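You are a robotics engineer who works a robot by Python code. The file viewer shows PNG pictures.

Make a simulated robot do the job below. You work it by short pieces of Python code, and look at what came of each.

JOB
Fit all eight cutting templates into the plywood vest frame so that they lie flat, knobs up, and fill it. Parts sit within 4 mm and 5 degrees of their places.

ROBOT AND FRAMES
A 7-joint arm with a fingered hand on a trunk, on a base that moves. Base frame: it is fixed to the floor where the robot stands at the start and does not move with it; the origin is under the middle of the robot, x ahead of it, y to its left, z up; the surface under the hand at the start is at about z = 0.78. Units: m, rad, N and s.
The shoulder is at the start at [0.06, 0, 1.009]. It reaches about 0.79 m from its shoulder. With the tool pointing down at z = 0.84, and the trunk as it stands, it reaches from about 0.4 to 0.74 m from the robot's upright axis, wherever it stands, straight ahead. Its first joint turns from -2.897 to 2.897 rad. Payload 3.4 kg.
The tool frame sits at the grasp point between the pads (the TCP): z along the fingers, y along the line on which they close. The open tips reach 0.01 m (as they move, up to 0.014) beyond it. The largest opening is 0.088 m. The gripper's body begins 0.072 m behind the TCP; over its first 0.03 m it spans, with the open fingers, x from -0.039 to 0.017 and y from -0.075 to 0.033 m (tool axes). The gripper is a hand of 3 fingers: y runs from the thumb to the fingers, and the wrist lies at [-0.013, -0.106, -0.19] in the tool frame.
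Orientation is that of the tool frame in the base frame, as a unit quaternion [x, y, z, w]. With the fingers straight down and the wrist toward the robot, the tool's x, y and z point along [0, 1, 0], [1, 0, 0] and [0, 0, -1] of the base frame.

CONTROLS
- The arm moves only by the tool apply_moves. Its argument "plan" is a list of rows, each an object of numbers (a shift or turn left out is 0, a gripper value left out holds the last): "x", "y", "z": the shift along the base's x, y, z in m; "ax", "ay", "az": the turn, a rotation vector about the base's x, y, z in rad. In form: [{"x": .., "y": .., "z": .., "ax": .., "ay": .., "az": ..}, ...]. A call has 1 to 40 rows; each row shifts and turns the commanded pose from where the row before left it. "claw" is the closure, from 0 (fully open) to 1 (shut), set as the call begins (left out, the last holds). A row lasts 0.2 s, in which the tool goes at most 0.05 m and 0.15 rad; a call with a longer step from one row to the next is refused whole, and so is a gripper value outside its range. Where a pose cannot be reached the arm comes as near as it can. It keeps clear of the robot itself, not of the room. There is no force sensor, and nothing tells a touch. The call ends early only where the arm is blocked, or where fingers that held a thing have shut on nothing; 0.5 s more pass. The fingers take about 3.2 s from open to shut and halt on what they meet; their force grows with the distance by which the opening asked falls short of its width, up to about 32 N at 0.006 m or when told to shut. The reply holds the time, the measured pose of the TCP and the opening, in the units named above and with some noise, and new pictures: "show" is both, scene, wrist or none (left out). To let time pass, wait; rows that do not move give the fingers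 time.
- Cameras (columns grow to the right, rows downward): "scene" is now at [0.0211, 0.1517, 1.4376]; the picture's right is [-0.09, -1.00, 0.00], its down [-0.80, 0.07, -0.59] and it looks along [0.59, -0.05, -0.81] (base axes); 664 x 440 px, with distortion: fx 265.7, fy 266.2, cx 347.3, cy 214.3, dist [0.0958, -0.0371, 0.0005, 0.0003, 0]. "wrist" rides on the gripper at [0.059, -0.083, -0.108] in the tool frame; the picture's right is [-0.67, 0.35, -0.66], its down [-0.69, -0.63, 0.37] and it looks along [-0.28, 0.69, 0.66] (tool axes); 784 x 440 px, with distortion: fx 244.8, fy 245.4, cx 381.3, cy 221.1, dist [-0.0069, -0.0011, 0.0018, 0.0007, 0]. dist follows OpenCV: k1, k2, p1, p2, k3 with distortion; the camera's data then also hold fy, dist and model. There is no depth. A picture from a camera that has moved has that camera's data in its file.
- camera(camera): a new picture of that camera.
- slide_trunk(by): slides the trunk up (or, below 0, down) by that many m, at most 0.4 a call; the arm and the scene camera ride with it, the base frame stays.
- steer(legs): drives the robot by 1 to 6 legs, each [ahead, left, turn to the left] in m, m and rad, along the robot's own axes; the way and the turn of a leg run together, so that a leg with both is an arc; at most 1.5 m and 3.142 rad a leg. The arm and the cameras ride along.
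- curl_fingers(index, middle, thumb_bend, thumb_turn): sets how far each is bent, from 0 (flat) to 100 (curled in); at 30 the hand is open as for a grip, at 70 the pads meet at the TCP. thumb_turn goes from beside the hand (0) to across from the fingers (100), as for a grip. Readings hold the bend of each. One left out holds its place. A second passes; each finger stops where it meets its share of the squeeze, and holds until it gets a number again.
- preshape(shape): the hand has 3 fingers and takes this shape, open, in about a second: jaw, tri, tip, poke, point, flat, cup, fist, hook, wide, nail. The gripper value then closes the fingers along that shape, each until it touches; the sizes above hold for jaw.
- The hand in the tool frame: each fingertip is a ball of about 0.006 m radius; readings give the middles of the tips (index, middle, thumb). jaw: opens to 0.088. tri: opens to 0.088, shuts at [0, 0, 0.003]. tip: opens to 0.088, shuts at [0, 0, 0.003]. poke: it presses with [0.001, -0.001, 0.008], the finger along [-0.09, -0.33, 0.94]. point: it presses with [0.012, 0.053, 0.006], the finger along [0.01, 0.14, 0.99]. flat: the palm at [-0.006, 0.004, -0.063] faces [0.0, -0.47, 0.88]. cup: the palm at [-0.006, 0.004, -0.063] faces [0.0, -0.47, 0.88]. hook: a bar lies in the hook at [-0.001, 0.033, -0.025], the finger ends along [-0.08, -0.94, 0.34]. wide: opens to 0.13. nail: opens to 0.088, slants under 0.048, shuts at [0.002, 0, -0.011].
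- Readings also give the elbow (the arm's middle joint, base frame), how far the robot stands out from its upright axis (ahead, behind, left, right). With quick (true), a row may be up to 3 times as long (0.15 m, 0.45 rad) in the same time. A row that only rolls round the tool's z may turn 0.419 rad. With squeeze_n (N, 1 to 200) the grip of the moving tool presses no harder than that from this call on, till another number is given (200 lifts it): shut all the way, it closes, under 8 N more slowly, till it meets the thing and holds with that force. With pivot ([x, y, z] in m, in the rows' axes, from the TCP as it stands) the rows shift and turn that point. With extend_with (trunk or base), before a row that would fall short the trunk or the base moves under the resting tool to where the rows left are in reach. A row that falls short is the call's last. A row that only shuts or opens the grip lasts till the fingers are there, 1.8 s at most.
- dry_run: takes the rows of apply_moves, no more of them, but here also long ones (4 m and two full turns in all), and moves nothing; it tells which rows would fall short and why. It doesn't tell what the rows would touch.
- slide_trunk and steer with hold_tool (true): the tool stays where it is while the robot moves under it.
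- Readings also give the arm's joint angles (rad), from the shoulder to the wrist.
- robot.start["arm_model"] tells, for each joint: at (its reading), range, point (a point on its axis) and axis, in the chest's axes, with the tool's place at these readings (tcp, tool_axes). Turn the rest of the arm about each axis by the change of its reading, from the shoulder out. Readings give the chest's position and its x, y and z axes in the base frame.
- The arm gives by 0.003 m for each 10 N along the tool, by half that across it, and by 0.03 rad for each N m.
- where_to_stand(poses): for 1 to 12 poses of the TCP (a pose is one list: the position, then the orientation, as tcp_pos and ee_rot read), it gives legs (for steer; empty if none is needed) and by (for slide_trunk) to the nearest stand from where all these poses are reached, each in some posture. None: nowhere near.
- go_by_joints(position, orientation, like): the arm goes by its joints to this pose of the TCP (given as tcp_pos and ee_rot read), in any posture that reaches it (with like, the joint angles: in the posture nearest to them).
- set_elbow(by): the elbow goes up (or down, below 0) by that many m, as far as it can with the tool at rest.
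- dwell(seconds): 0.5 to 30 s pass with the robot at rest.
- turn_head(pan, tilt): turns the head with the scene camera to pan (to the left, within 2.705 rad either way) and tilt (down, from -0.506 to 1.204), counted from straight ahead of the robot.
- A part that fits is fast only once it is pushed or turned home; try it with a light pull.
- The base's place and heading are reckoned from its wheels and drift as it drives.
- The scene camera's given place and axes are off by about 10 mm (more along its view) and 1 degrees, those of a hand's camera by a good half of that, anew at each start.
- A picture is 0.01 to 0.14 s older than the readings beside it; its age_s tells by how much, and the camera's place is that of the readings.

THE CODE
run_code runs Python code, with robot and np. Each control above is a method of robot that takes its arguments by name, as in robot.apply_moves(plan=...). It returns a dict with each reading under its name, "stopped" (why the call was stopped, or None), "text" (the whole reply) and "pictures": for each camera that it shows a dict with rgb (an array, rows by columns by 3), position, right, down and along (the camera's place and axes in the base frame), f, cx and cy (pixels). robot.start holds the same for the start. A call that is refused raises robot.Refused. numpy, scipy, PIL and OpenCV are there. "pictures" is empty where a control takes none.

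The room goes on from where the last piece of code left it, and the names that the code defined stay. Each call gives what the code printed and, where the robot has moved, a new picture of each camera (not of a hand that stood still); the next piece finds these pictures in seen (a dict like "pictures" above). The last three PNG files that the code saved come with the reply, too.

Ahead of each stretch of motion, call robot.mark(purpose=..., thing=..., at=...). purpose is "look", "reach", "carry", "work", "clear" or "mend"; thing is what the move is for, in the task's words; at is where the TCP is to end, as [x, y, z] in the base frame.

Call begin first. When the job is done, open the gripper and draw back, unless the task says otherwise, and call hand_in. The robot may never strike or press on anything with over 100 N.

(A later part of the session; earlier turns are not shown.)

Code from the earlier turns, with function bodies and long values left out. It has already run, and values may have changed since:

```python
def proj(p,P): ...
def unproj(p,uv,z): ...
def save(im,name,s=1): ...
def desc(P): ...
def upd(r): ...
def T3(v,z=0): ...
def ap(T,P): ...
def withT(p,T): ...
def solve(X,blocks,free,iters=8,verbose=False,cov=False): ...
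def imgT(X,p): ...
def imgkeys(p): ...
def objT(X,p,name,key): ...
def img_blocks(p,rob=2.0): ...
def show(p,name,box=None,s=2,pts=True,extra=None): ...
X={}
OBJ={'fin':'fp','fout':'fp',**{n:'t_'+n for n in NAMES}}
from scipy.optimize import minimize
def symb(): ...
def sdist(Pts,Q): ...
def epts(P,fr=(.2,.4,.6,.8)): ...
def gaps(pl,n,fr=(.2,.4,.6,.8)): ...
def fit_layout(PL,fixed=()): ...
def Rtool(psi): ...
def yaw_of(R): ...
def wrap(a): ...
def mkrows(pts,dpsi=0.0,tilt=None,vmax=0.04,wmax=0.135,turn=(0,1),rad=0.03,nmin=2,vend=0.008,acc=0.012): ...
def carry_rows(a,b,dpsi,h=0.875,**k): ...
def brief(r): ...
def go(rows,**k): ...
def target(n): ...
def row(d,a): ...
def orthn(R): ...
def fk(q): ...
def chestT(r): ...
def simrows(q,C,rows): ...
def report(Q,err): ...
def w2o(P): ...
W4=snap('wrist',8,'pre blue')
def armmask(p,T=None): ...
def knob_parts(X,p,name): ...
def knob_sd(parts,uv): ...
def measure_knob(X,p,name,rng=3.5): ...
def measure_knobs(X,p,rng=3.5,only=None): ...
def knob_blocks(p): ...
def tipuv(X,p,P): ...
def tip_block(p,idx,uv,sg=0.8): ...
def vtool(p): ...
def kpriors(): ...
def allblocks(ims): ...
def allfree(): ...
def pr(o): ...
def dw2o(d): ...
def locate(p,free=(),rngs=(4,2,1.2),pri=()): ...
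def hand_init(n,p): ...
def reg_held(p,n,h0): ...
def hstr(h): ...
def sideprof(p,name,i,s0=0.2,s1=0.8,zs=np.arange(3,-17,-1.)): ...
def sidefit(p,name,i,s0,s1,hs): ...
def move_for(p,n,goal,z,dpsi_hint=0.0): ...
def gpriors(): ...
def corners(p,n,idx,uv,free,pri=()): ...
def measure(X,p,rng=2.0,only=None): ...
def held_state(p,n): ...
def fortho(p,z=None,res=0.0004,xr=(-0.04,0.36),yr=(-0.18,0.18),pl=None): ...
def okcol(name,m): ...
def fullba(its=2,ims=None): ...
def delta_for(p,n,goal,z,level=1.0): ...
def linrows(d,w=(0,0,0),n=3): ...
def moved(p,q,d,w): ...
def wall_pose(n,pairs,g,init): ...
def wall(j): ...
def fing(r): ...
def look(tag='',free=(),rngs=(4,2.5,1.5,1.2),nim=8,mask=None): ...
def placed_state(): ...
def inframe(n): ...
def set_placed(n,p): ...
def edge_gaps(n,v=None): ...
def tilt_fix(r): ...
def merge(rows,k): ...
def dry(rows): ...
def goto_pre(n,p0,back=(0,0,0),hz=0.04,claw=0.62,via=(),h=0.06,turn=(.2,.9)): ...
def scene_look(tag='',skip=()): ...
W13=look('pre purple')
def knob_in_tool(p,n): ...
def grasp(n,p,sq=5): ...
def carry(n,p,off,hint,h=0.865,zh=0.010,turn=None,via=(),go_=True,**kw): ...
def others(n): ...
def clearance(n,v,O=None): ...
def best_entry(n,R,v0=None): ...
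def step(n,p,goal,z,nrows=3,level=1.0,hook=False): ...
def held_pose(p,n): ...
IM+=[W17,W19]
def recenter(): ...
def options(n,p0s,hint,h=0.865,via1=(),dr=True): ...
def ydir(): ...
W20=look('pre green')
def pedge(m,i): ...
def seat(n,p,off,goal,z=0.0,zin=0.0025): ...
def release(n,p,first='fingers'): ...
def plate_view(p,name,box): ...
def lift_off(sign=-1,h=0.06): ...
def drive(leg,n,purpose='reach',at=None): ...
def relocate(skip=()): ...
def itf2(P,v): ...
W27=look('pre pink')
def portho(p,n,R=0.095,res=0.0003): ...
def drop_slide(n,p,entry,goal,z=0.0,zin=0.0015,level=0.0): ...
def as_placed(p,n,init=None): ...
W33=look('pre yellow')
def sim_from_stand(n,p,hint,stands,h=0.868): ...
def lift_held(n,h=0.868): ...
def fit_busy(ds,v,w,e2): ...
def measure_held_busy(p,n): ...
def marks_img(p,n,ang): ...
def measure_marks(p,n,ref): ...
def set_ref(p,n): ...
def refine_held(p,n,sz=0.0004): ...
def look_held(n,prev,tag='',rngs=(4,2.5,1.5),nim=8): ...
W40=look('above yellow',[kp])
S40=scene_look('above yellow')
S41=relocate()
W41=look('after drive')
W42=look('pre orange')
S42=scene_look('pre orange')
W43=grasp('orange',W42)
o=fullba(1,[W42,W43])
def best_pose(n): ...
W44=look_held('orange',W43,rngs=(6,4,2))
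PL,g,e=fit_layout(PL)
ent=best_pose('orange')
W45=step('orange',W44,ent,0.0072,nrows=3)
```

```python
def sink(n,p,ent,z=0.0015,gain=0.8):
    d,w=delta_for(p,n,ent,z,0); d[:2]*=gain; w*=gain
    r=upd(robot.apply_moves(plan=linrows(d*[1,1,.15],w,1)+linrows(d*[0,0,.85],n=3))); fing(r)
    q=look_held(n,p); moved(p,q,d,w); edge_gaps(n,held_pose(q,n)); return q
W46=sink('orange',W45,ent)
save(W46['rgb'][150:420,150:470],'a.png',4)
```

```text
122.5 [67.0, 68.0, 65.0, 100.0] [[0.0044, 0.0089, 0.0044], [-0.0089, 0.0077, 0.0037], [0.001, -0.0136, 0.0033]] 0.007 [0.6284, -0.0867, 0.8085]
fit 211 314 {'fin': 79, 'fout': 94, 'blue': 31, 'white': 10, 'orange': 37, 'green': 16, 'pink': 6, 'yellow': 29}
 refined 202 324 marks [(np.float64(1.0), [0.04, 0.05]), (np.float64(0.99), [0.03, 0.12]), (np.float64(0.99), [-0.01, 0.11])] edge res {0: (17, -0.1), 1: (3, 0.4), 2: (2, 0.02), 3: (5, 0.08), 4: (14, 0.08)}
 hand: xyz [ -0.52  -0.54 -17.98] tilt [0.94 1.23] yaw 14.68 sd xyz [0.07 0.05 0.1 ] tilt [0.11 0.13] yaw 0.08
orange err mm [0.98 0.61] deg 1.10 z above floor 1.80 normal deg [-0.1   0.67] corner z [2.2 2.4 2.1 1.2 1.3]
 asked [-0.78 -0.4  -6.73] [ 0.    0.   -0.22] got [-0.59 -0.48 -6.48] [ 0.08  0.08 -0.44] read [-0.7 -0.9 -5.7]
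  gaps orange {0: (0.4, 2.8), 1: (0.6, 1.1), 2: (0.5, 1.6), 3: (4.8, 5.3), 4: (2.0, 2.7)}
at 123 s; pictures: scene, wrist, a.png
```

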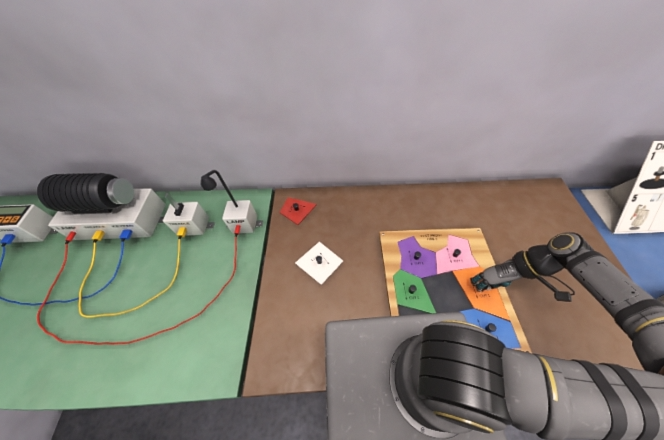

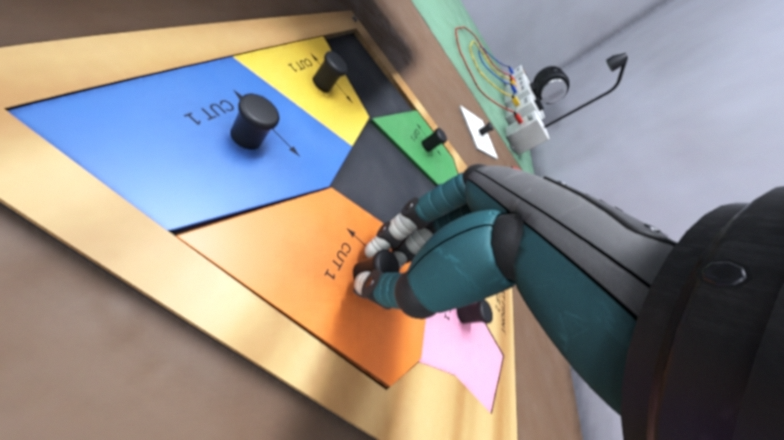

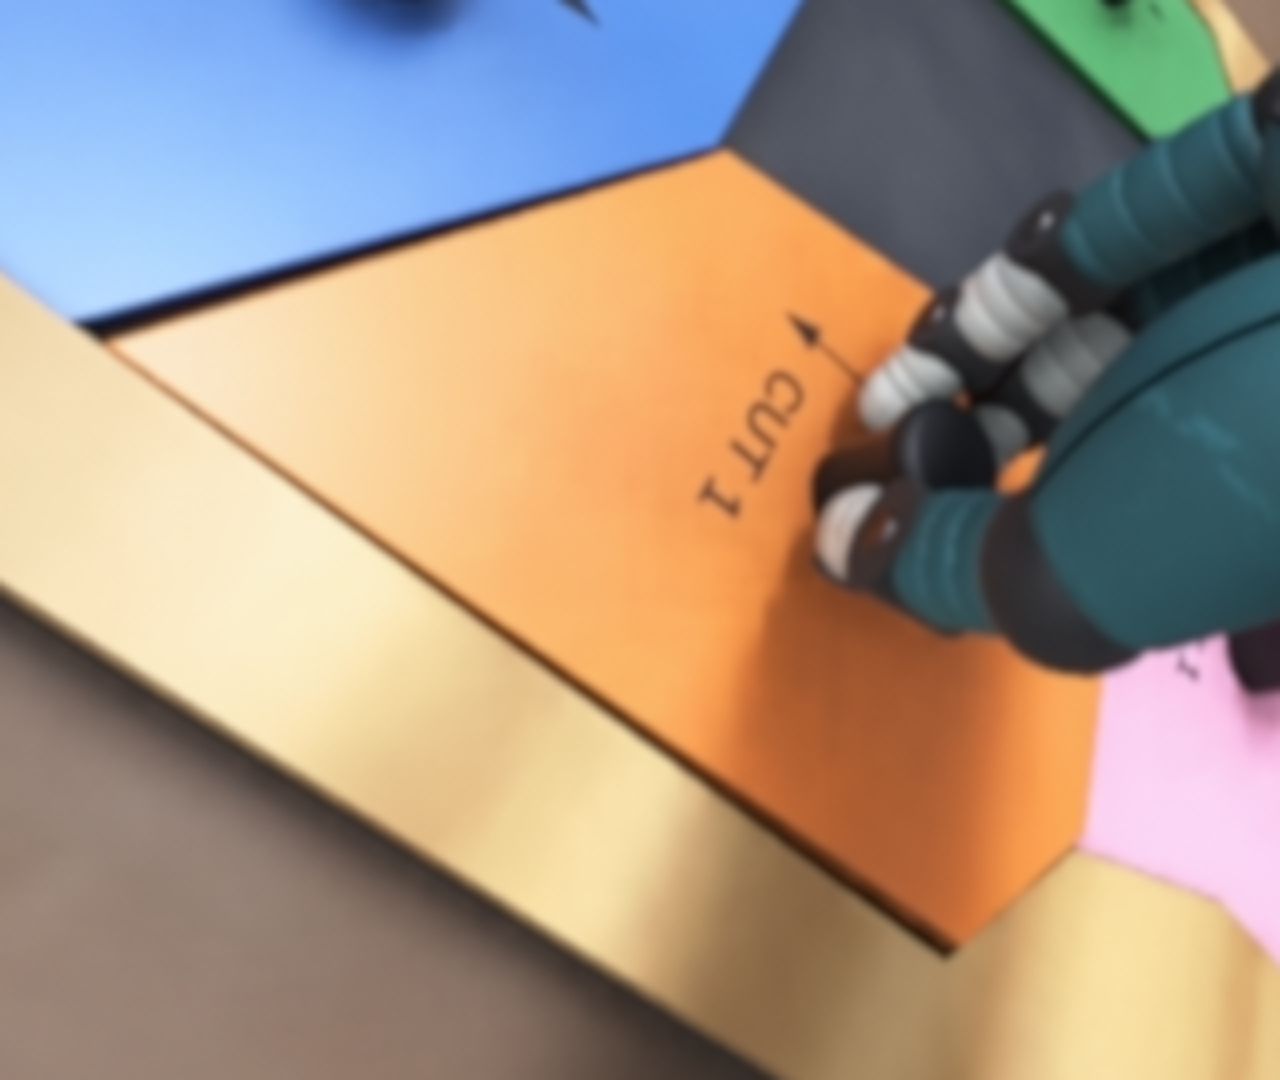

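```python
W47=step('orange',W46,PL['orange']+[0,-.0013,-.002],-0.0002,nrows=2,level=0)
To,_=held_state(W47,'orange')
if To[2,3]<0.0015:
    W48=release('orange',W47,'thumb')
    save(W48['rgb'][150:420,150:470],'a.png',4)
```

```text
123.3 [67.0, 68.0, 65.0, 100.0] [[0.0044, 0.0089, 0.0044], [-0.0089, 0.0077, 0.0037], [0.0002, -0.0133, 0.0026]] 0.007 [0.6281, -0.0869, 0.8066]
fit 212 311 {'fin': 80, 'fout': 93, 'blue': 32, 'white': 10, 'orange': 31, 'green': 16, 'pink': 7, 'yellow': 30}
 refined 245 328 marks [(np.float64(1.0), [0.01, 0.31]), (np.float64(0.99), [-0.11, 0.52]), (np.float64(0.99), [-0.33, 0.65])] edge res {0: (20, -0.14), 1: (3, 0.67), 2: (2, -0.31), 3: (5, 0.11), 4: (12, 0.01)}
 hand: xyz [  0.66  -0.72 -18.73] tilt [0.38 0.54] yaw 14.36 sd xyz [0.09 0.06 0.13] tilt [0.18 0.15] yaw 0.09
orange err mm [0.27 0.44] deg -0.25 z above floor -0.61 normal deg [-0.75 -0.01] corner z [-1.7 -0.   0.3  0.1 -1.2]
 asked [-1.02 -1.86 -2.  ] [ 0.    0.   -1.22] got [-1.01 -1.3  -1.67] [ 0.01 -0.07 -1.03] read [-0.3 -0.2 -1.9]
  gaps orange {0: (2.1, 1.6), 1: (1.2, 1.1), 2: (1.8, 1.2), 3: (4.3, 5.5), 4: (1.6, 1.5)}
orange err mm [0.27 0.44] deg -0.25 z above floor -0.61 normal deg [-0.75 -0.01] corner z [-1.7 -0.   0.3  0.1 -1.2]
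124.5 [66.0, 67.0, 59.0, 100.0] [[0.0062, 0.0103, 0.0022], [-0.0095, 0.0091, 0.0034], [-0.0006, -0.0243, 0.0025]] 0.0192 [0.6276, -0.0866, 0.8065]
fit (np.float64(252.3088921303757), 334) pose noise [-0.0007  0.0001 -0.0005  0.0008 -0.0003  0.0002] {'fin': 98, 'fout': 92, 'blue': 48, 'white': 10, 'orange': 23, 'green': 16, 'pink': 8, 'yellow': 30}
   blue err mm [-0.69 -0.83] deg -0.14
   orange err mm [ 2.18 -0.04] deg -0.14
   purple err mm [0.69 0.46] deg -0.15
   green err mm [0.63 0.26] deg 0.01
   pink err mm [ 0.62 -0.42] deg -0.09
   yellow err mm [-0.81 -0.96] deg 0.14
  gaps orange {0: (1.4, 1.2), 1: (-0.6, -0.3), 2: (-0.1, -0.6), 3: (2.6, 7.3), 4: (3.5, 3.5)}
at 124 s; pictures: scene, wrist, a.png
```

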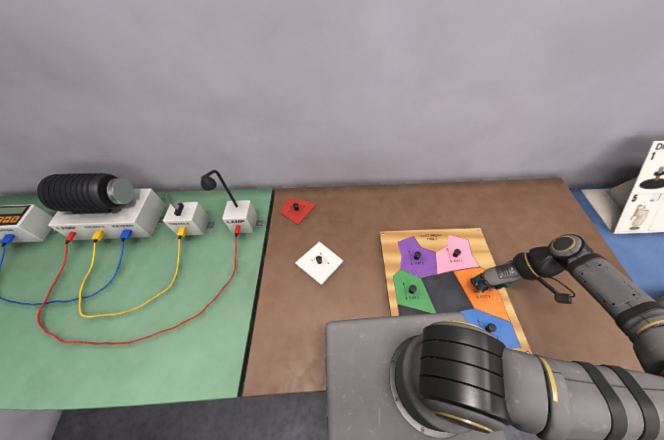

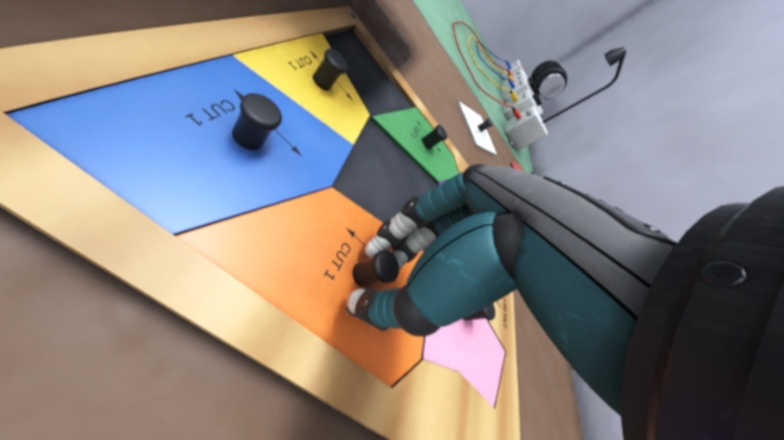

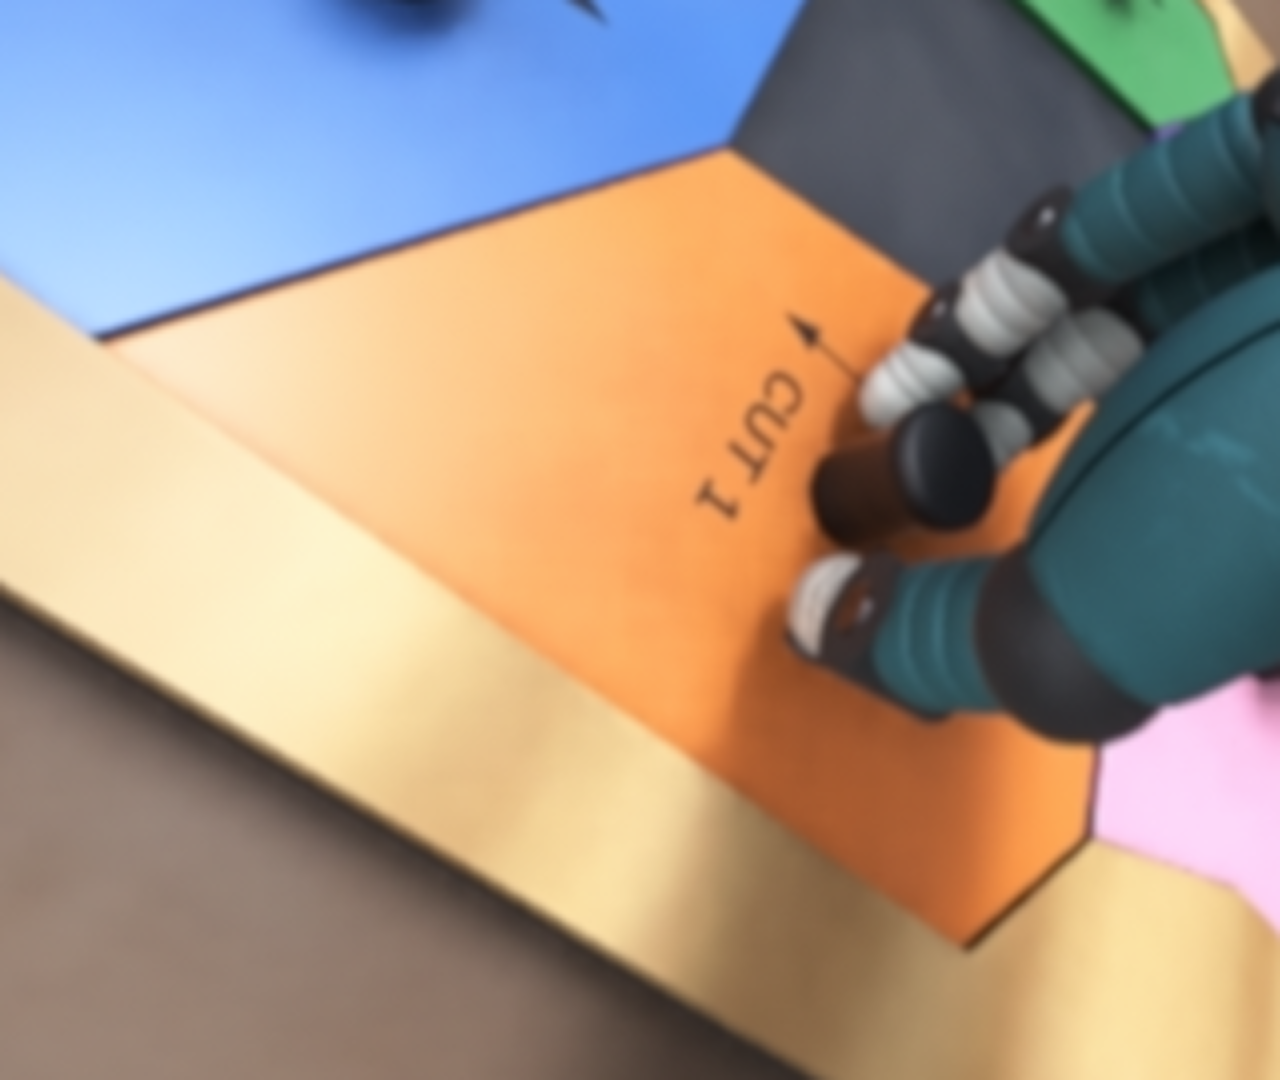

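```python
PRE=dict(blue=W4,purple=W13,green=W20,pink=W27,yellow=W33,orange=W42)
def refine_placed(p,ns,free=True):
    for it in range(3):
        measure(X,p,1.2); measure_knobs(X,p,only=ns); p['extra']=[]
        for n in p['M']:
            for m in p['M'][n]:
                if m['kind']=='gap': m['sg']*=3
        for n in ns:
            k=p['objs'][n]; mk=measure_marks(p,n,PRE[n])
            if mk:
                P=np.array([m[0] for m in mk]); uv=np.array([m[1] for m in mk])
                p['extra'].append((imgkeys(p)+[k,'zt','h0'],lambda X,P=P,uv=uv,n=n,k=k:((proj(withT(p,imgT(X,p)),ap(objT(X,p,n,k),P))-uv)/0.15).ravel(),6.0))
            if it==2: print(n,'marks',[(round(m[2],2),m[3].round(2).tolist()) for m in mk])
        c=solve(X,img_blocks(p,2)+knob_blocks(p),['n%d'%p['id']]+([p['objs'][n] for n in ns] if free else []),10)
    print(c)
T=T3(X['fp'])@T3(PL['orange']); X[OBJ['orange']]=np.r_[T[:2,3],np.arctan2(T[1,0],T[0,0])]
refine_placed(W48,['orange']); placed_state(); edge_gaps('orange')
entw=best_pose('white'); edge_gaps('white',entw); entr=best_pose('red'); edge_gaps('red',entr)
show(W48,'a.png',(150,150,470,420),4)
```

```text
orange marks [(np.float64(1.0), [-0.1, 0.04]), (np.float64(0.99), [0.06, 0.13]), (np.float64(0.99), [0.05, 0.2])]
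(np.float64(106.24119516107989), 346)
   blue err mm [-0.69 -0.83] deg -0.14
   orange err mm [-0.49 -0.56] deg 0.32
   purple err mm [0.69 0.46] deg -0.15
   green err mm [0.63 0.26] deg 0.01
   pink err mm [ 0.62 -0.42] deg -0.09
   yellow err mm [-0.81 -0.96] deg 0.14
  gaps orange {0: (0.3, 1.0), 1: (1.1, 1.3), 2: (2.4, 2.5), 3: (5.7, 4.2), 4: (1.2, 1.9)}
best pose [-0.51 -0.15  0.11] clear mm 1.37
  gaps white {0: (1.7, 1.4), 1: (2.3, 2.6), 2: (1.4, 1.4), 3: (1.4, 1.5)}
best pose [ 0.34 -0.1  -0.12] clear mm 1.39
  gaps red {0: (2.8, 2.2), 1: (1.4, 1.4), 2: (1.5, 1.4), 3: (1.6, 1.4)}
at 124 s; pictures: a.png
```

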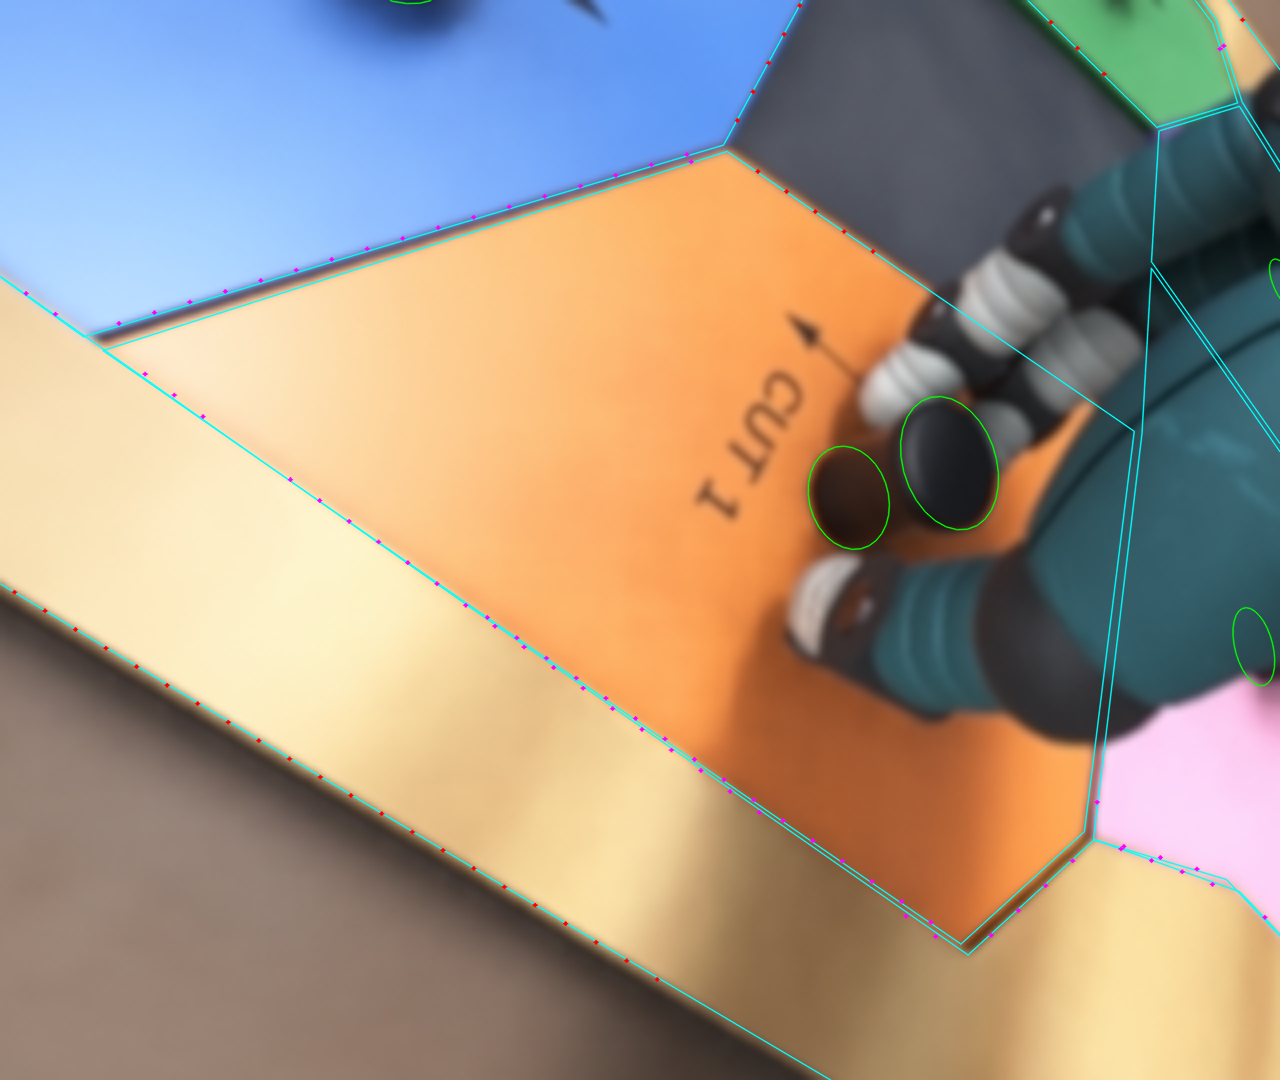

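```python
IM.append(W48)
qs=withT(S42,imgT(X,S42)); print('lamp box right edge',unproj(qs,[[256,215],[254,231]],0.785),unproj(qs,[[251,201]],0.86))
r=upd(robot.apply_moves(plan=linrows(0.0015*ydir(),n=2),claw=0.62)); fing(r)
r=goto_pre('red',8,turn=(.12,.8))
W49=look('pre red'); IM.append(W49); S49=scene_look('pre red'); PRE['red']=W49
o=fullba(1,[W49,S49]); print(o[:2])
print(desc(X['red'])); print(knob_in_tool(W49,'red'))
show(W49,'a.png',(0,0,640,440),2.2)
```

```text
lamp box right edge [[0.9327 0.5635 0.785 ]
 [0.8694 0.5622 0.785 ]] [[0.9332 0.5582 0.86  ]]
126.2 [55.0, 55.0, 54.0, 100.0] [[0.0054, 0.0221, 0.0029], [-0.0096, 0.0213, 0.0029], [0.0001, -0.024, 0.0029]] 0.0339 [0.6268, -0.0852, 0.8058]
 end [-1.02  1.22 -0.78  1.25  0.93  0.37 -0.05] margin [0.92 0.64 1.36 0.26 1.85 0.72 1.03] min|q6| 0.05 maxstep 0.38 err 0.0000 n 22
every row is in reach
{'clock': 131.8, 'tcp_pos': [0.943, 0.4346, 0.8405], 'ee_rot': [0.657, 0.754, 0.001, 0.001], 'grip_width': 0.0339, 'bend': [55.0, 55.0, 54.0, 100.0], 'fingertips': [[0.0054, 0.0221, 0.0029], [-0.0096, 0.0213, 0.0029], [-0.0005, -0.0228, 0.0021]], 'joint angles': [-0.93, 1.143, -0.618, 1.274, 0.621, 0.295, 0.126], 'elbow': [0.5811, 0.335, 1.1945], 'robot x, y, heading': [0.3605, 0.1443, 0.01], 'chest position': [0.3589, 0.1454, 1.1095]} yaw 7.87
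fit (np.float64(12.964001624771262), 41) pose noise [ 0.0003 -0.0016  0.0001  0.0006  0.0002  0.0024] {'red': 35}
scene (np.float64(30.543363665803607), 98) [-0.0007  0.0006  0.0007  0.001   0.0005  0.    ]
(np.float64(2004.8102390312145), 8914)
<0:110.8> 84.3 <1:86.0> 102.6 <2:73.4> 108.4 <3:89.9> 68.6
[0.0003 0.0013 0.0575]
at 132 s; pictures: scene, wrist, a.png
```

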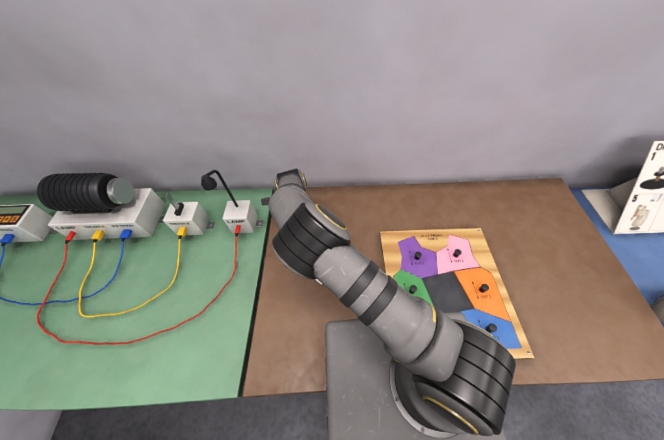

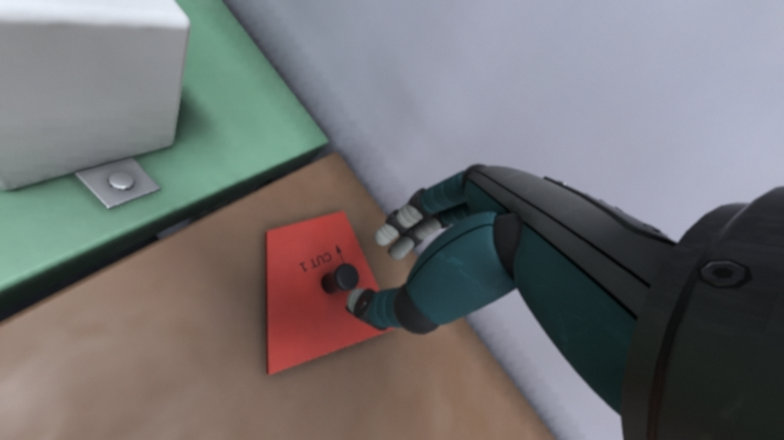

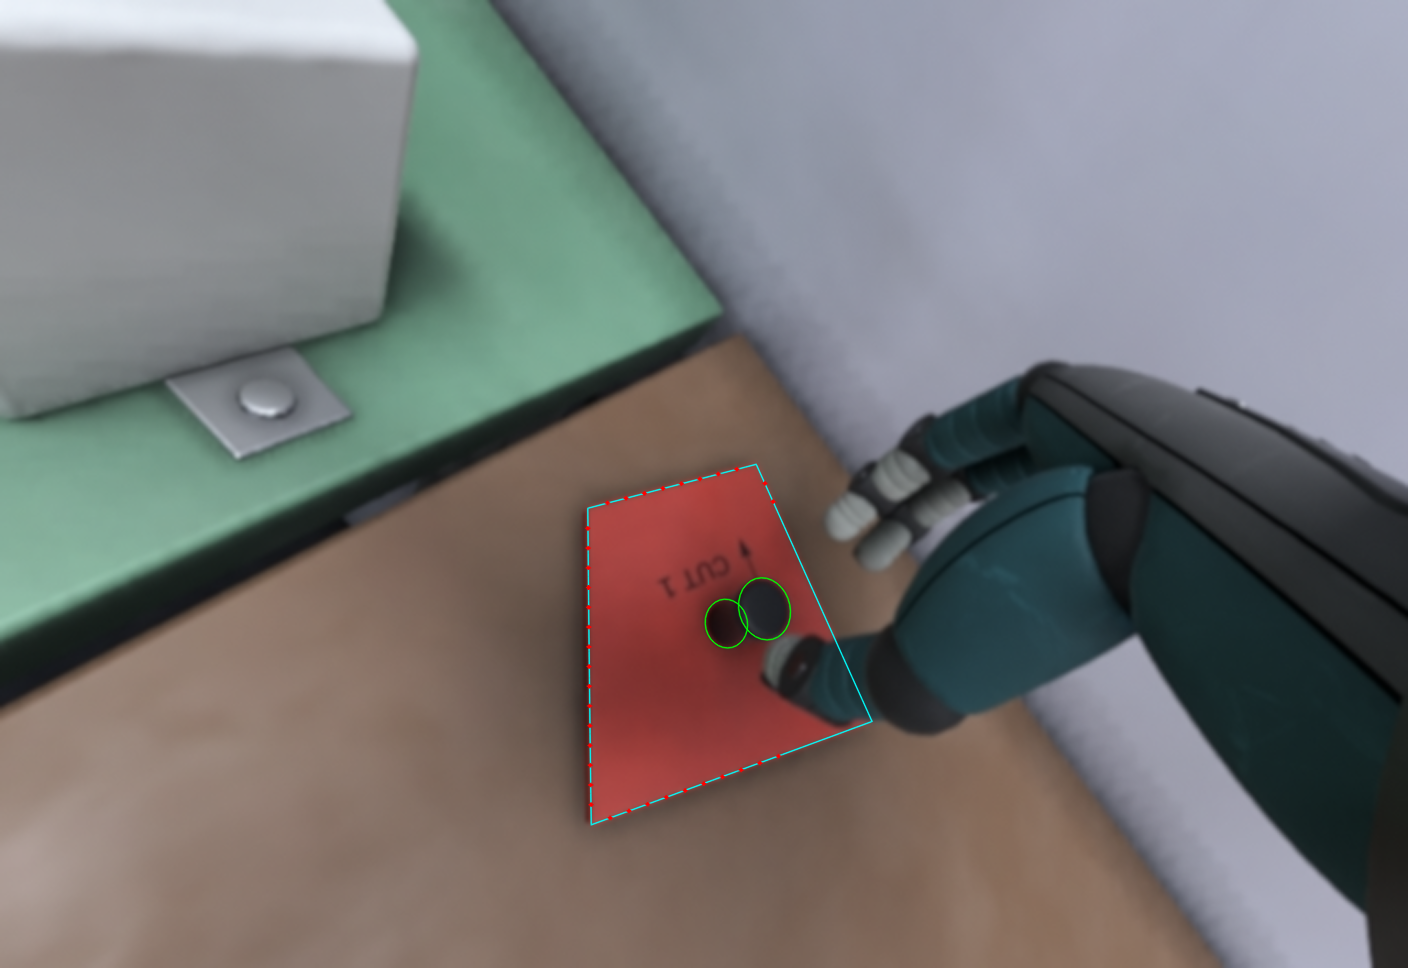

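```python
W50=grasp('red',W49); set_ref(W50,'red'); IM.append(W50)
sim_from_stand('red',W50,107,[(0.2,0.14),(0.2,0.10)])
lift_held('red')
drive([-0.16,0.0,0],'red','carry',np.r_[target('red')[:2,3],0.807])
S51=relocate(skip=['red']); W51=look_held('red',W50); IM.append(W51)
solve(X,allblocks(IM),allfree(),3); recenter(); PL,g,e=fit_layout(PL); print(g,e); placed_state()
ent=best_pose('red')
for turn in [(0,.6),(0,.9),(.15,.9)]:
    print(turn); rows=carry('red',W51,ent-PL['red'],107,h=0.868,go_=False,zh=0.007,turn=turn)
```

```text
descend [ 0.0013  0.0012 -0.039 ]
135.0 [67.0, 70.0, 62.0, 100.0] [[0.0047, 0.0079, 0.0039], [-0.0102, 0.0077, 0.0031], [0.0, -0.0142, 0.0017]] 0.0074 [0.9439, 0.4364, 0.8023]
(np.float64(3.938017585870448), 55) before xyz [  0.   -0.5 -18.5] tilt [0. 0.] yaw -7.56
 hand: xyz [ -2.2   -0.21 -19.98] tilt [-0.42  0.08] yaw -7.14
 ref hand: xyz [ -2.21  -0.21 -20.  ] tilt [-0.35  0.09] yaw -7.14
(0.2, 0.14) [0.785 0.431 0.868] end [ 1.12  1.06  0.84  1.97 -0.39  0.93 -2.1 ] margin [1.64 0.98 1.54 0.53 2.29 1.02 0.9 ] min|q6| 0.01 maxstep 0.33 err 0.0000 n 20
(0.2, 0.1) [0.785 0.391 0.868] end [ 1.04  1.06  0.85  2.02 -0.37  0.85 -2.03] margin [1.72 0.98 1.53 0.48 2.29 1.1  0.98] min|q6| 0.00 maxstep 0.31 err 0.0000 n 20
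136.6 [67.0, 69.0, 63.0, 100.0] [[0.0047, 0.0079, 0.0039], [-0.0088, 0.0067, 0.0031], [-0.0001, -0.0143, 0.0028]] 0.0067 [0.9453, 0.436, 0.8672]
{'clock': 138.3, 'tcp_pos': [0.7827, 0.4348, 0.867], 'ee_rot': [0.656, 0.755, 0.002, 0.0], 'grip_width': 0.0058, 'bend': [66.0, 69.0, 66.0, 100.0], 'fingertips': [[0.0047, 0.0079, 0.0039], [-0.0088, 0.0067, 0.0031], [0.0007, -0.0158, 0.0027]], 'joint angles': [-0.941, 1.089, -0.639, 1.283, 0.588, 0.342, 0.141], 'elbow': [0.4107, 0.332, 1.2061], 'robot x, y, heading': [0.1975, 0.1406, 0.012], 'chest position': [0.1978, 0.1447, 1.1105]} yaw 8.03
scene (np.float64(33.705007385678904), 116) [ 0.0009  0.0052 -0.0117] {'fin': 23, 'fout': 27, 'blue': 10, 'orange': 13, 'purple': 11, 'green': 6, 'pink': 12, 'yellow': 5}
fit 16 72 {'white': 17, 'red': 43}
 refined 17 76 marks [(np.float64(1.0), [-0.04, 0.03]), (np.float64(1.0), [-0.06, -0.01])] edge res {0: (18, 0.06), 1: (16, 0.03), 2: (1, 0.09), 3: (8, 0.04)}
 hand: xyz [ -2.59  -0.31 -20.59] tilt [-1.52  1.11] yaw -8.76 sd xyz [0.03 0.03 0.07] tilt [0.16 0.1 ] yaw 0.03
red err mm [233.6  332.67] deg -110.34 z above floor 58.89 normal deg [0.8 1.4] corner z [57.6 60.  60.3 57.3]
0.0012490028906595764 0.10838659285303223
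   blue err mm [-0.72 -0.88] deg -0.19
   orange err mm [-0.54 -0.66] deg 0.11
   purple err mm [0.7  0.48] deg -0.17
   green err mm [0.62 0.29] deg -0.00
   pink err mm [ 0.6  -0.36] deg -0.10
   yellow err mm [-0.84 -1.05] deg 0.04
best pose [ 0.31 -0.1  -0.01] clear mm 1.41
(0, 0.6)
to [0.5382 0.109  0.8209] 110.29076898628607
 end [ 0.89  0.86  0.59  1.96 -0.03  0.93 -2.39] margin [1.92 0.97 1.77 0.57 2.27 1.   0.61] min|q6| 0.07 maxstep 0.26 err 0.0000 n 24
every row is in reach
(0, 0.9)
to [0.5382 0.109  0.8209] 110.29076898628607
 end [ 1.09  1.    0.81  1.96 -0.31  0.96 -2.17] margin [1.71 0.97 1.59 0.57 2.27 0.98 0.83] min|q6| 0.01 maxstep 0.31 err 0.0000 n 21
every row is in reach
(0.15, 0.9)
to [0.5382 0.109  0.8209] 110.29076898628607
 end [ 1.21  1.13  0.96  1.96 -0.53  1.02 -2.01] margin [1.59 0.93 1.44 0.49 2.27 0.92 0.99] min|q6| 0.02 maxstep 0.33 err 0.0000 n 23
every row is in reach
at 138 s; pictures: scene, wrist
```

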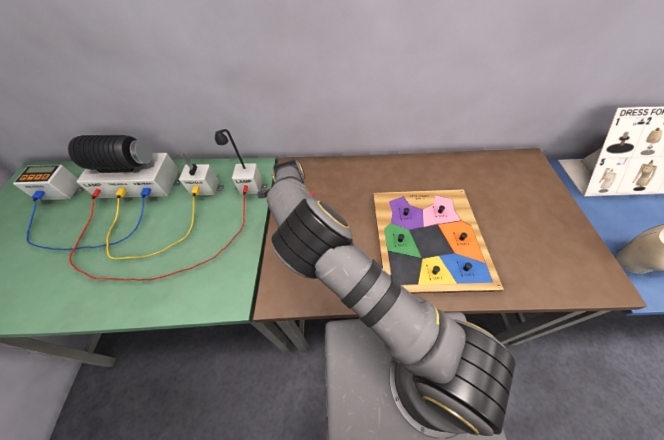

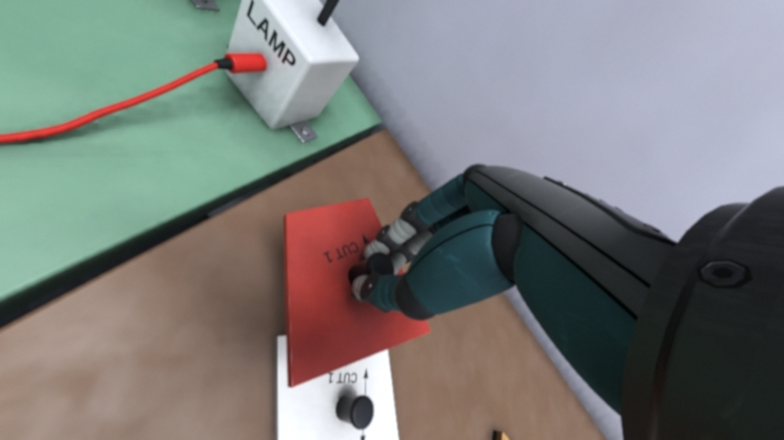

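```python
r=carry('red',W51,ent-PL['red'],107,h=0.868,zh=0.008,turn=(0,.8))
W52=look_held('red',W51,rngs=(6,4,2)); edge_gaps('red',held_pose(W52,'red'))
show(W52,'a.png',(0,0,640,440),2.2)
```

```text
to [0.5382 0.109  0.8219] 110.29076898628607
 end [ 1.03  0.95  0.75  1.96 -0.22  0.94 -2.24] margin [1.77 0.97 1.64 0.57 2.27 0.99 0.76] min|q6| 0.03 maxstep 0.29 err 0.0000 n 22
every row is in reach
{'clock': 144.1, 'tcp_pos': [0.5371, 0.1129, 0.8223], 'ee_rot': [-0.244, 0.97, 0.004, -0.004], 'grip_width': 0.0072, 'bend': [67.0, 69.0, 63.0, 100.0], 'fingertips': [[0.0059, 0.0078, 0.0036], [-0.0088, 0.0067, 0.0031], [0.0007, -0.0158, 0.0027]], 'joint angles': [1.141, 1.051, 0.883, 1.965, -0.396, 0.979, -2.098], 'elbow': [0.3816, -0.0598, 1.2177], 'robot x, y, heading': [0.1976, 0.1406, 0.012], 'chest position': [0.1977, 0.1426, 1.1099]} yaw 118.24
fit 88 212 {'fin': 39, 'fout': 52, 'white': 14, 'red': 43, 'green': 5, 'yellow': 47}
 refined 74 213 marks [(np.float64(0.99), [-0.07, -0.0]), (np.float64(0.99), [-0.08, 0.06])] edge res {0: (17, 0.04), 1: (15, -0.01), 3: (8, 0.06)}
 hand: xyz [ -2.51   0.88 -20.45] tilt [0.93 1.35] yaw -10.40 sd xyz [0.07 0.04 0.11] tilt [0.21 0.15] yaw 0.06
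red err mm [-2.41 -0.33] deg -1.87 z above floor 13.18 normal deg [0.61 1.46] corner z [14.4 14.4 11.6 12.6]
  gaps red {0: (0.2, -0.1), 1: (2.9, 2.3), 2: (3.5, 0.1), 3: (-0.0, -2.0)}
at 144 s; pictures: scene, wrist, a.png
```

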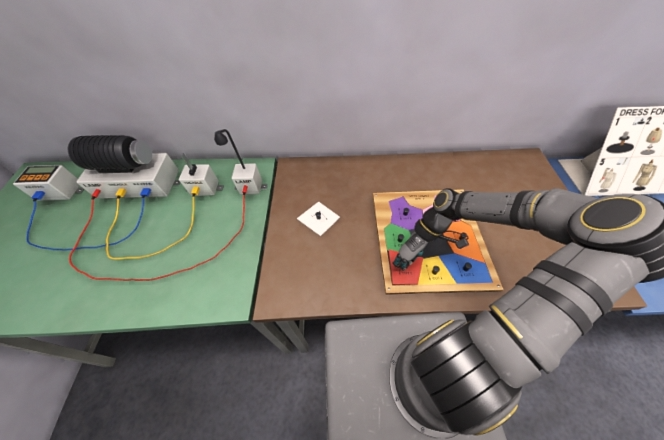

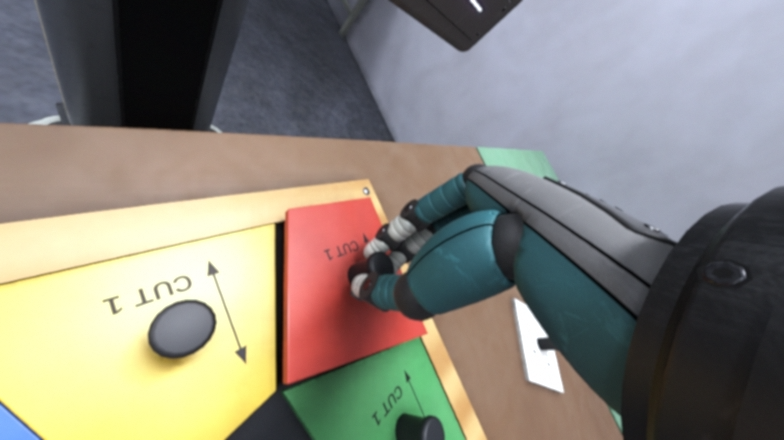

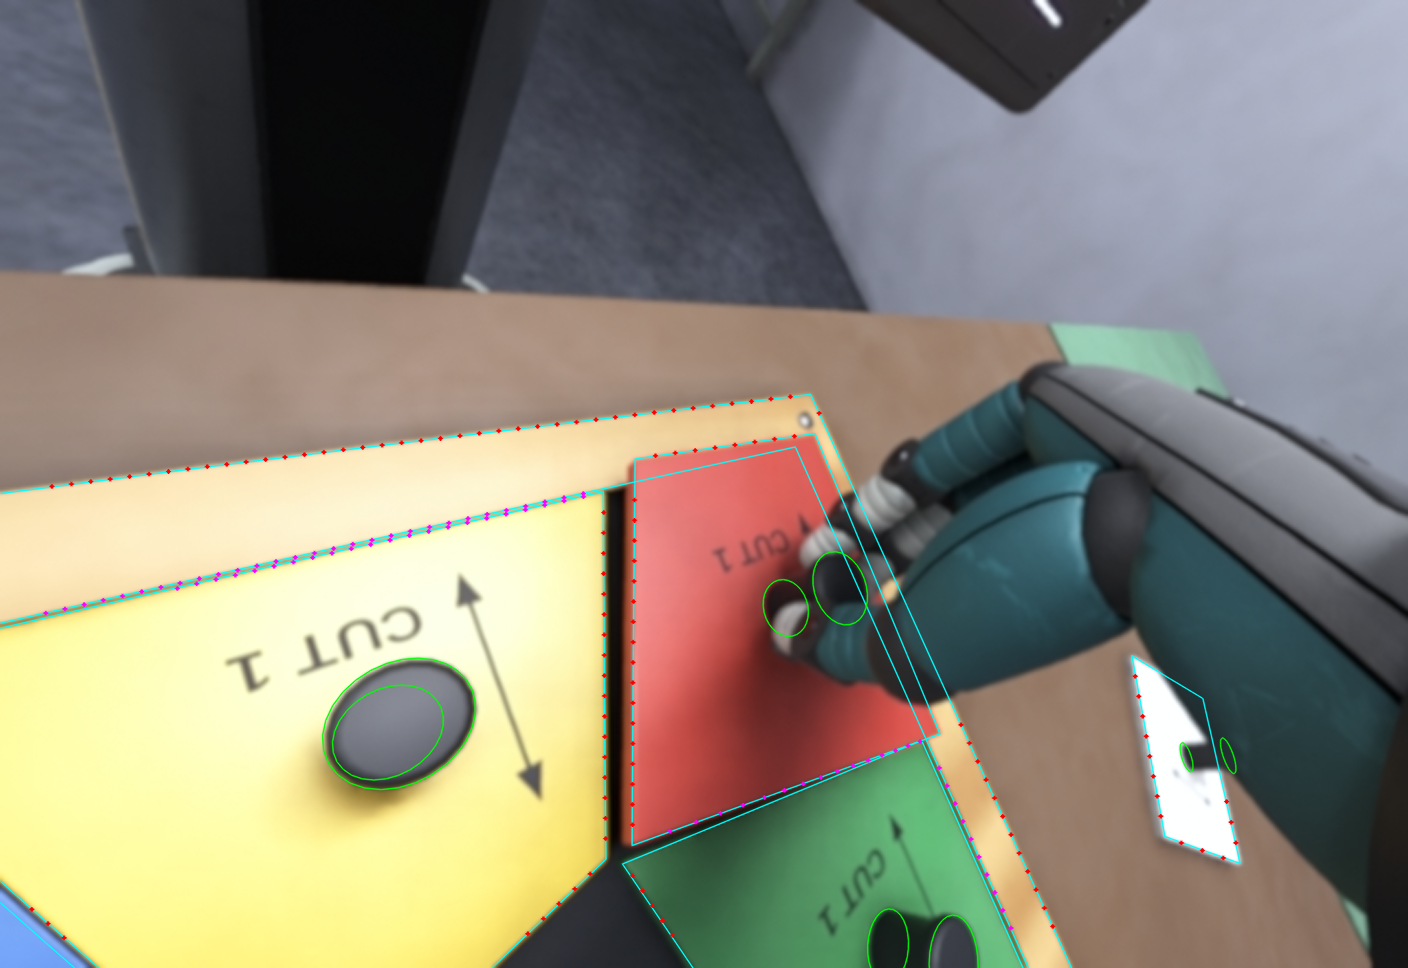

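```python
IM.append(W52); solve(X,allblocks(IM),allfree(),3); recenter(); PL,g,e=fit_layout(PL)
ent=best_pose('red'); held_state(W52,'red'); edge_gaps('red',ent)
W53=step('red',W52,ent,0.0072,nrows=3); print('clearance',clearance('red',held_pose(W53,'red')))
save(W53['rgb'][170:420,240:470],'a.png',4)
```

```text
best pose [ 0.3  -0.09 -0.03] clear mm 1.42
red err mm [-2.45 -0.4 ] deg -1.92 z above floor 13.32 normal deg [0.34 1.33] corner z [14.2 14.5 12.1 12.6]
  gaps red {0: (2.8, 2.7), 1: (1.4, 1.4), 2: (1.5, 1.4), 3: (1.4, 1.5)}
145.2 [67.0, 69.0, 62.0, 100.0] [[0.0059, 0.0078, 0.0036], [-0.0088, 0.0067, 0.0031], [0.0006, -0.0152, 0.0015]] 0.0084 [0.5407, 0.1095, 0.8147]
fit 51 188 {'fin': 39, 'fout': 54, 'white': 15, 'red': 33, 'green': 4, 'yellow': 31}
 refined 41 193 marks [(np.float64(0.99), [-0.04, 0.05]), (np.float64(0.99), [-0.03, 0.04])] edge res {0: (10, 0.02), 1: (14, 0.05), 3: (10, 0.19)}
 hand: xyz [ -2.67   0.48 -20.31] tilt [0.41 2.09] yaw -8.66 sd xyz [0.07 0.07 0.1 ] tilt [0.32 0.22] yaw 0.08
red err mm [ 2.37 -1.76] deg 1.94 z above floor 6.97 normal deg [-0.72  0.92] corner z [6.8 8.3 7.  5.7]
 asked [ 2.56 -0.22 -6.07] [ 1.33 -0.35  1.9 ] got [ 4.01 -1.78 -6.38] [ 0.88 -0.5   2.09] read [ 3.6 -3.4 -7.6]
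  gaps red {0: (0.8, 0.3), 1: (-1.2, 0.8), 2: (1.3, 4.7), 3: (2.2, 2.6)}
clearance -0.0020623956775880146
at 145 s; pictures: scene, wrist, a.png
```

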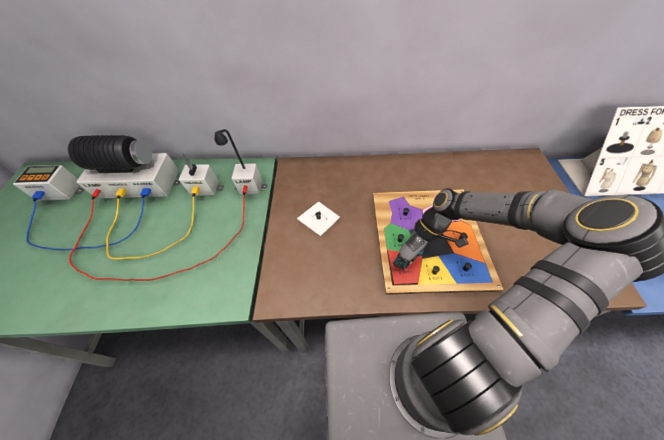

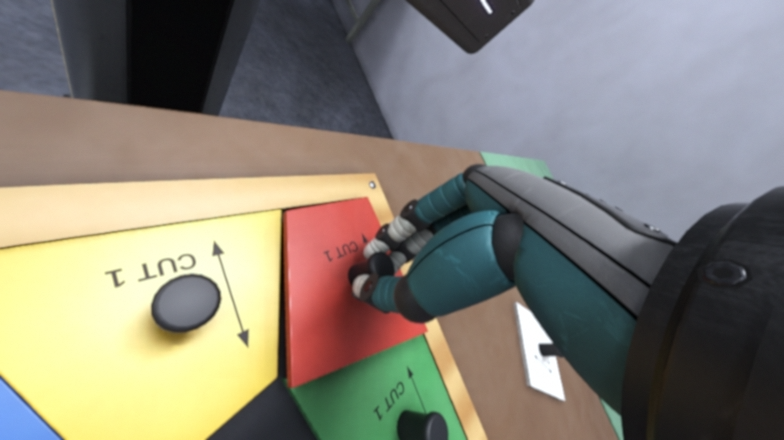

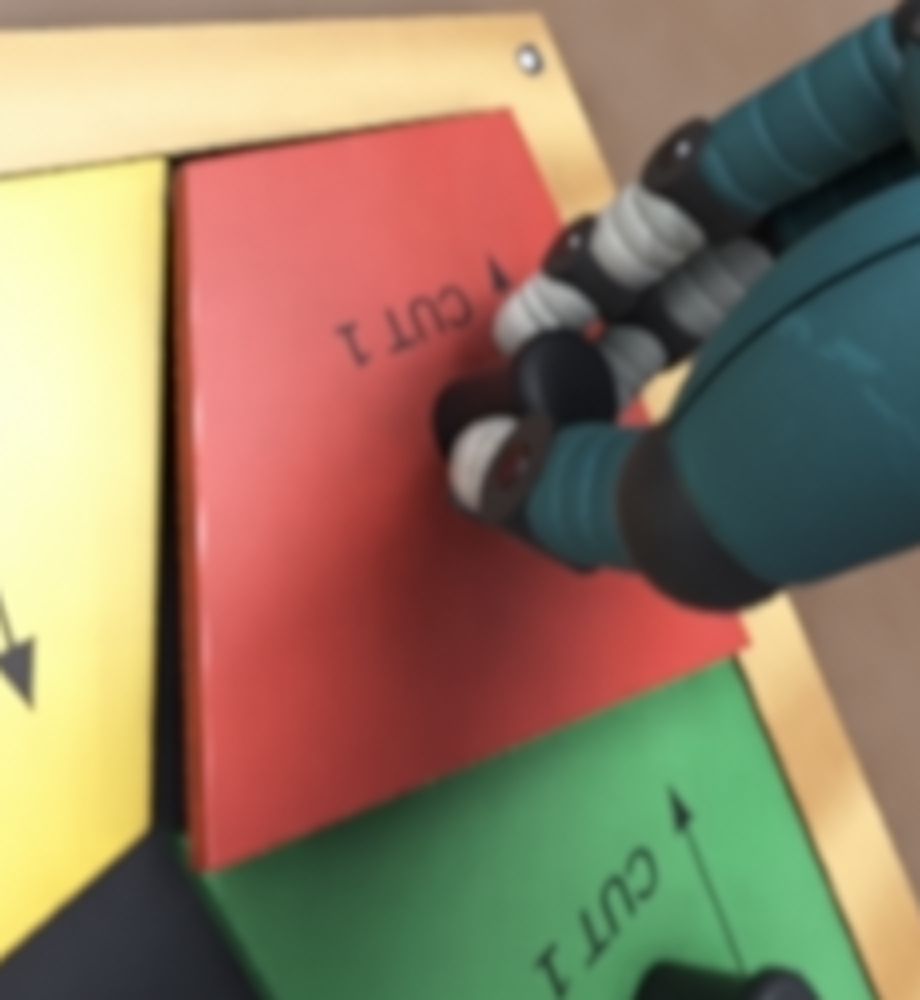

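```python
W54=step('red',W53,ent,0.0070,nrows=2,level=0.7); print('clearance',clearance('red',held_pose(W54,'red')))
save(W54['rgb'][170:420,240:470],'a.png',4)
```

```text
145.9 [67.0, 69.0, 62.0, 100.0] [[0.0059, 0.0078, 0.0036], [-0.0088, 0.0067, 0.0031], [0.0006, -0.0152, 0.0015]] 0.0084 [0.5403, 0.1108, 0.8152]
fit 35 198 {'fin': 39, 'fout': 54, 'white': 14, 'red': 43, 'green': 4, 'yellow': 32}
 refined 45 210 marks [(np.float64(0.99), [-0.15, 0.1]), (np.float64(0.99), [-0.16, 0.12])] edge res {0: (19, 0.03), 1: (20, 0.05), 2: (1, 0.08), 3: (10, 0.09)}
 hand: xyz [ -2.81   0.69 -20.09] tilt [0.73 2.44] yaw -8.69 sd xyz [0.04 0.03 0.09] tilt [0.17 0.1 ] yaw 0.05
red err mm [ 0.42 -0.21] deg -0.01 z above floor 7.19 normal deg [-0.15  0.53] corner z [7.3 7.8 7.  6.7]
 asked [-1.8   1.51  0.06] [ 0.66  0.48 -1.97] got [-1.58  1.53  0.05] [ 0.87  0.42 -1.92] read [-0.4  1.3  0.5]
  gaps red {0: (2.7, 2.6), 1: (1.3, 1.3), 2: (1.6, 1.6), 3: (1.5, 1.6)}
clearance 0.0012590946468546403
at 146 s; pictures: scene, wrist, a.png
```

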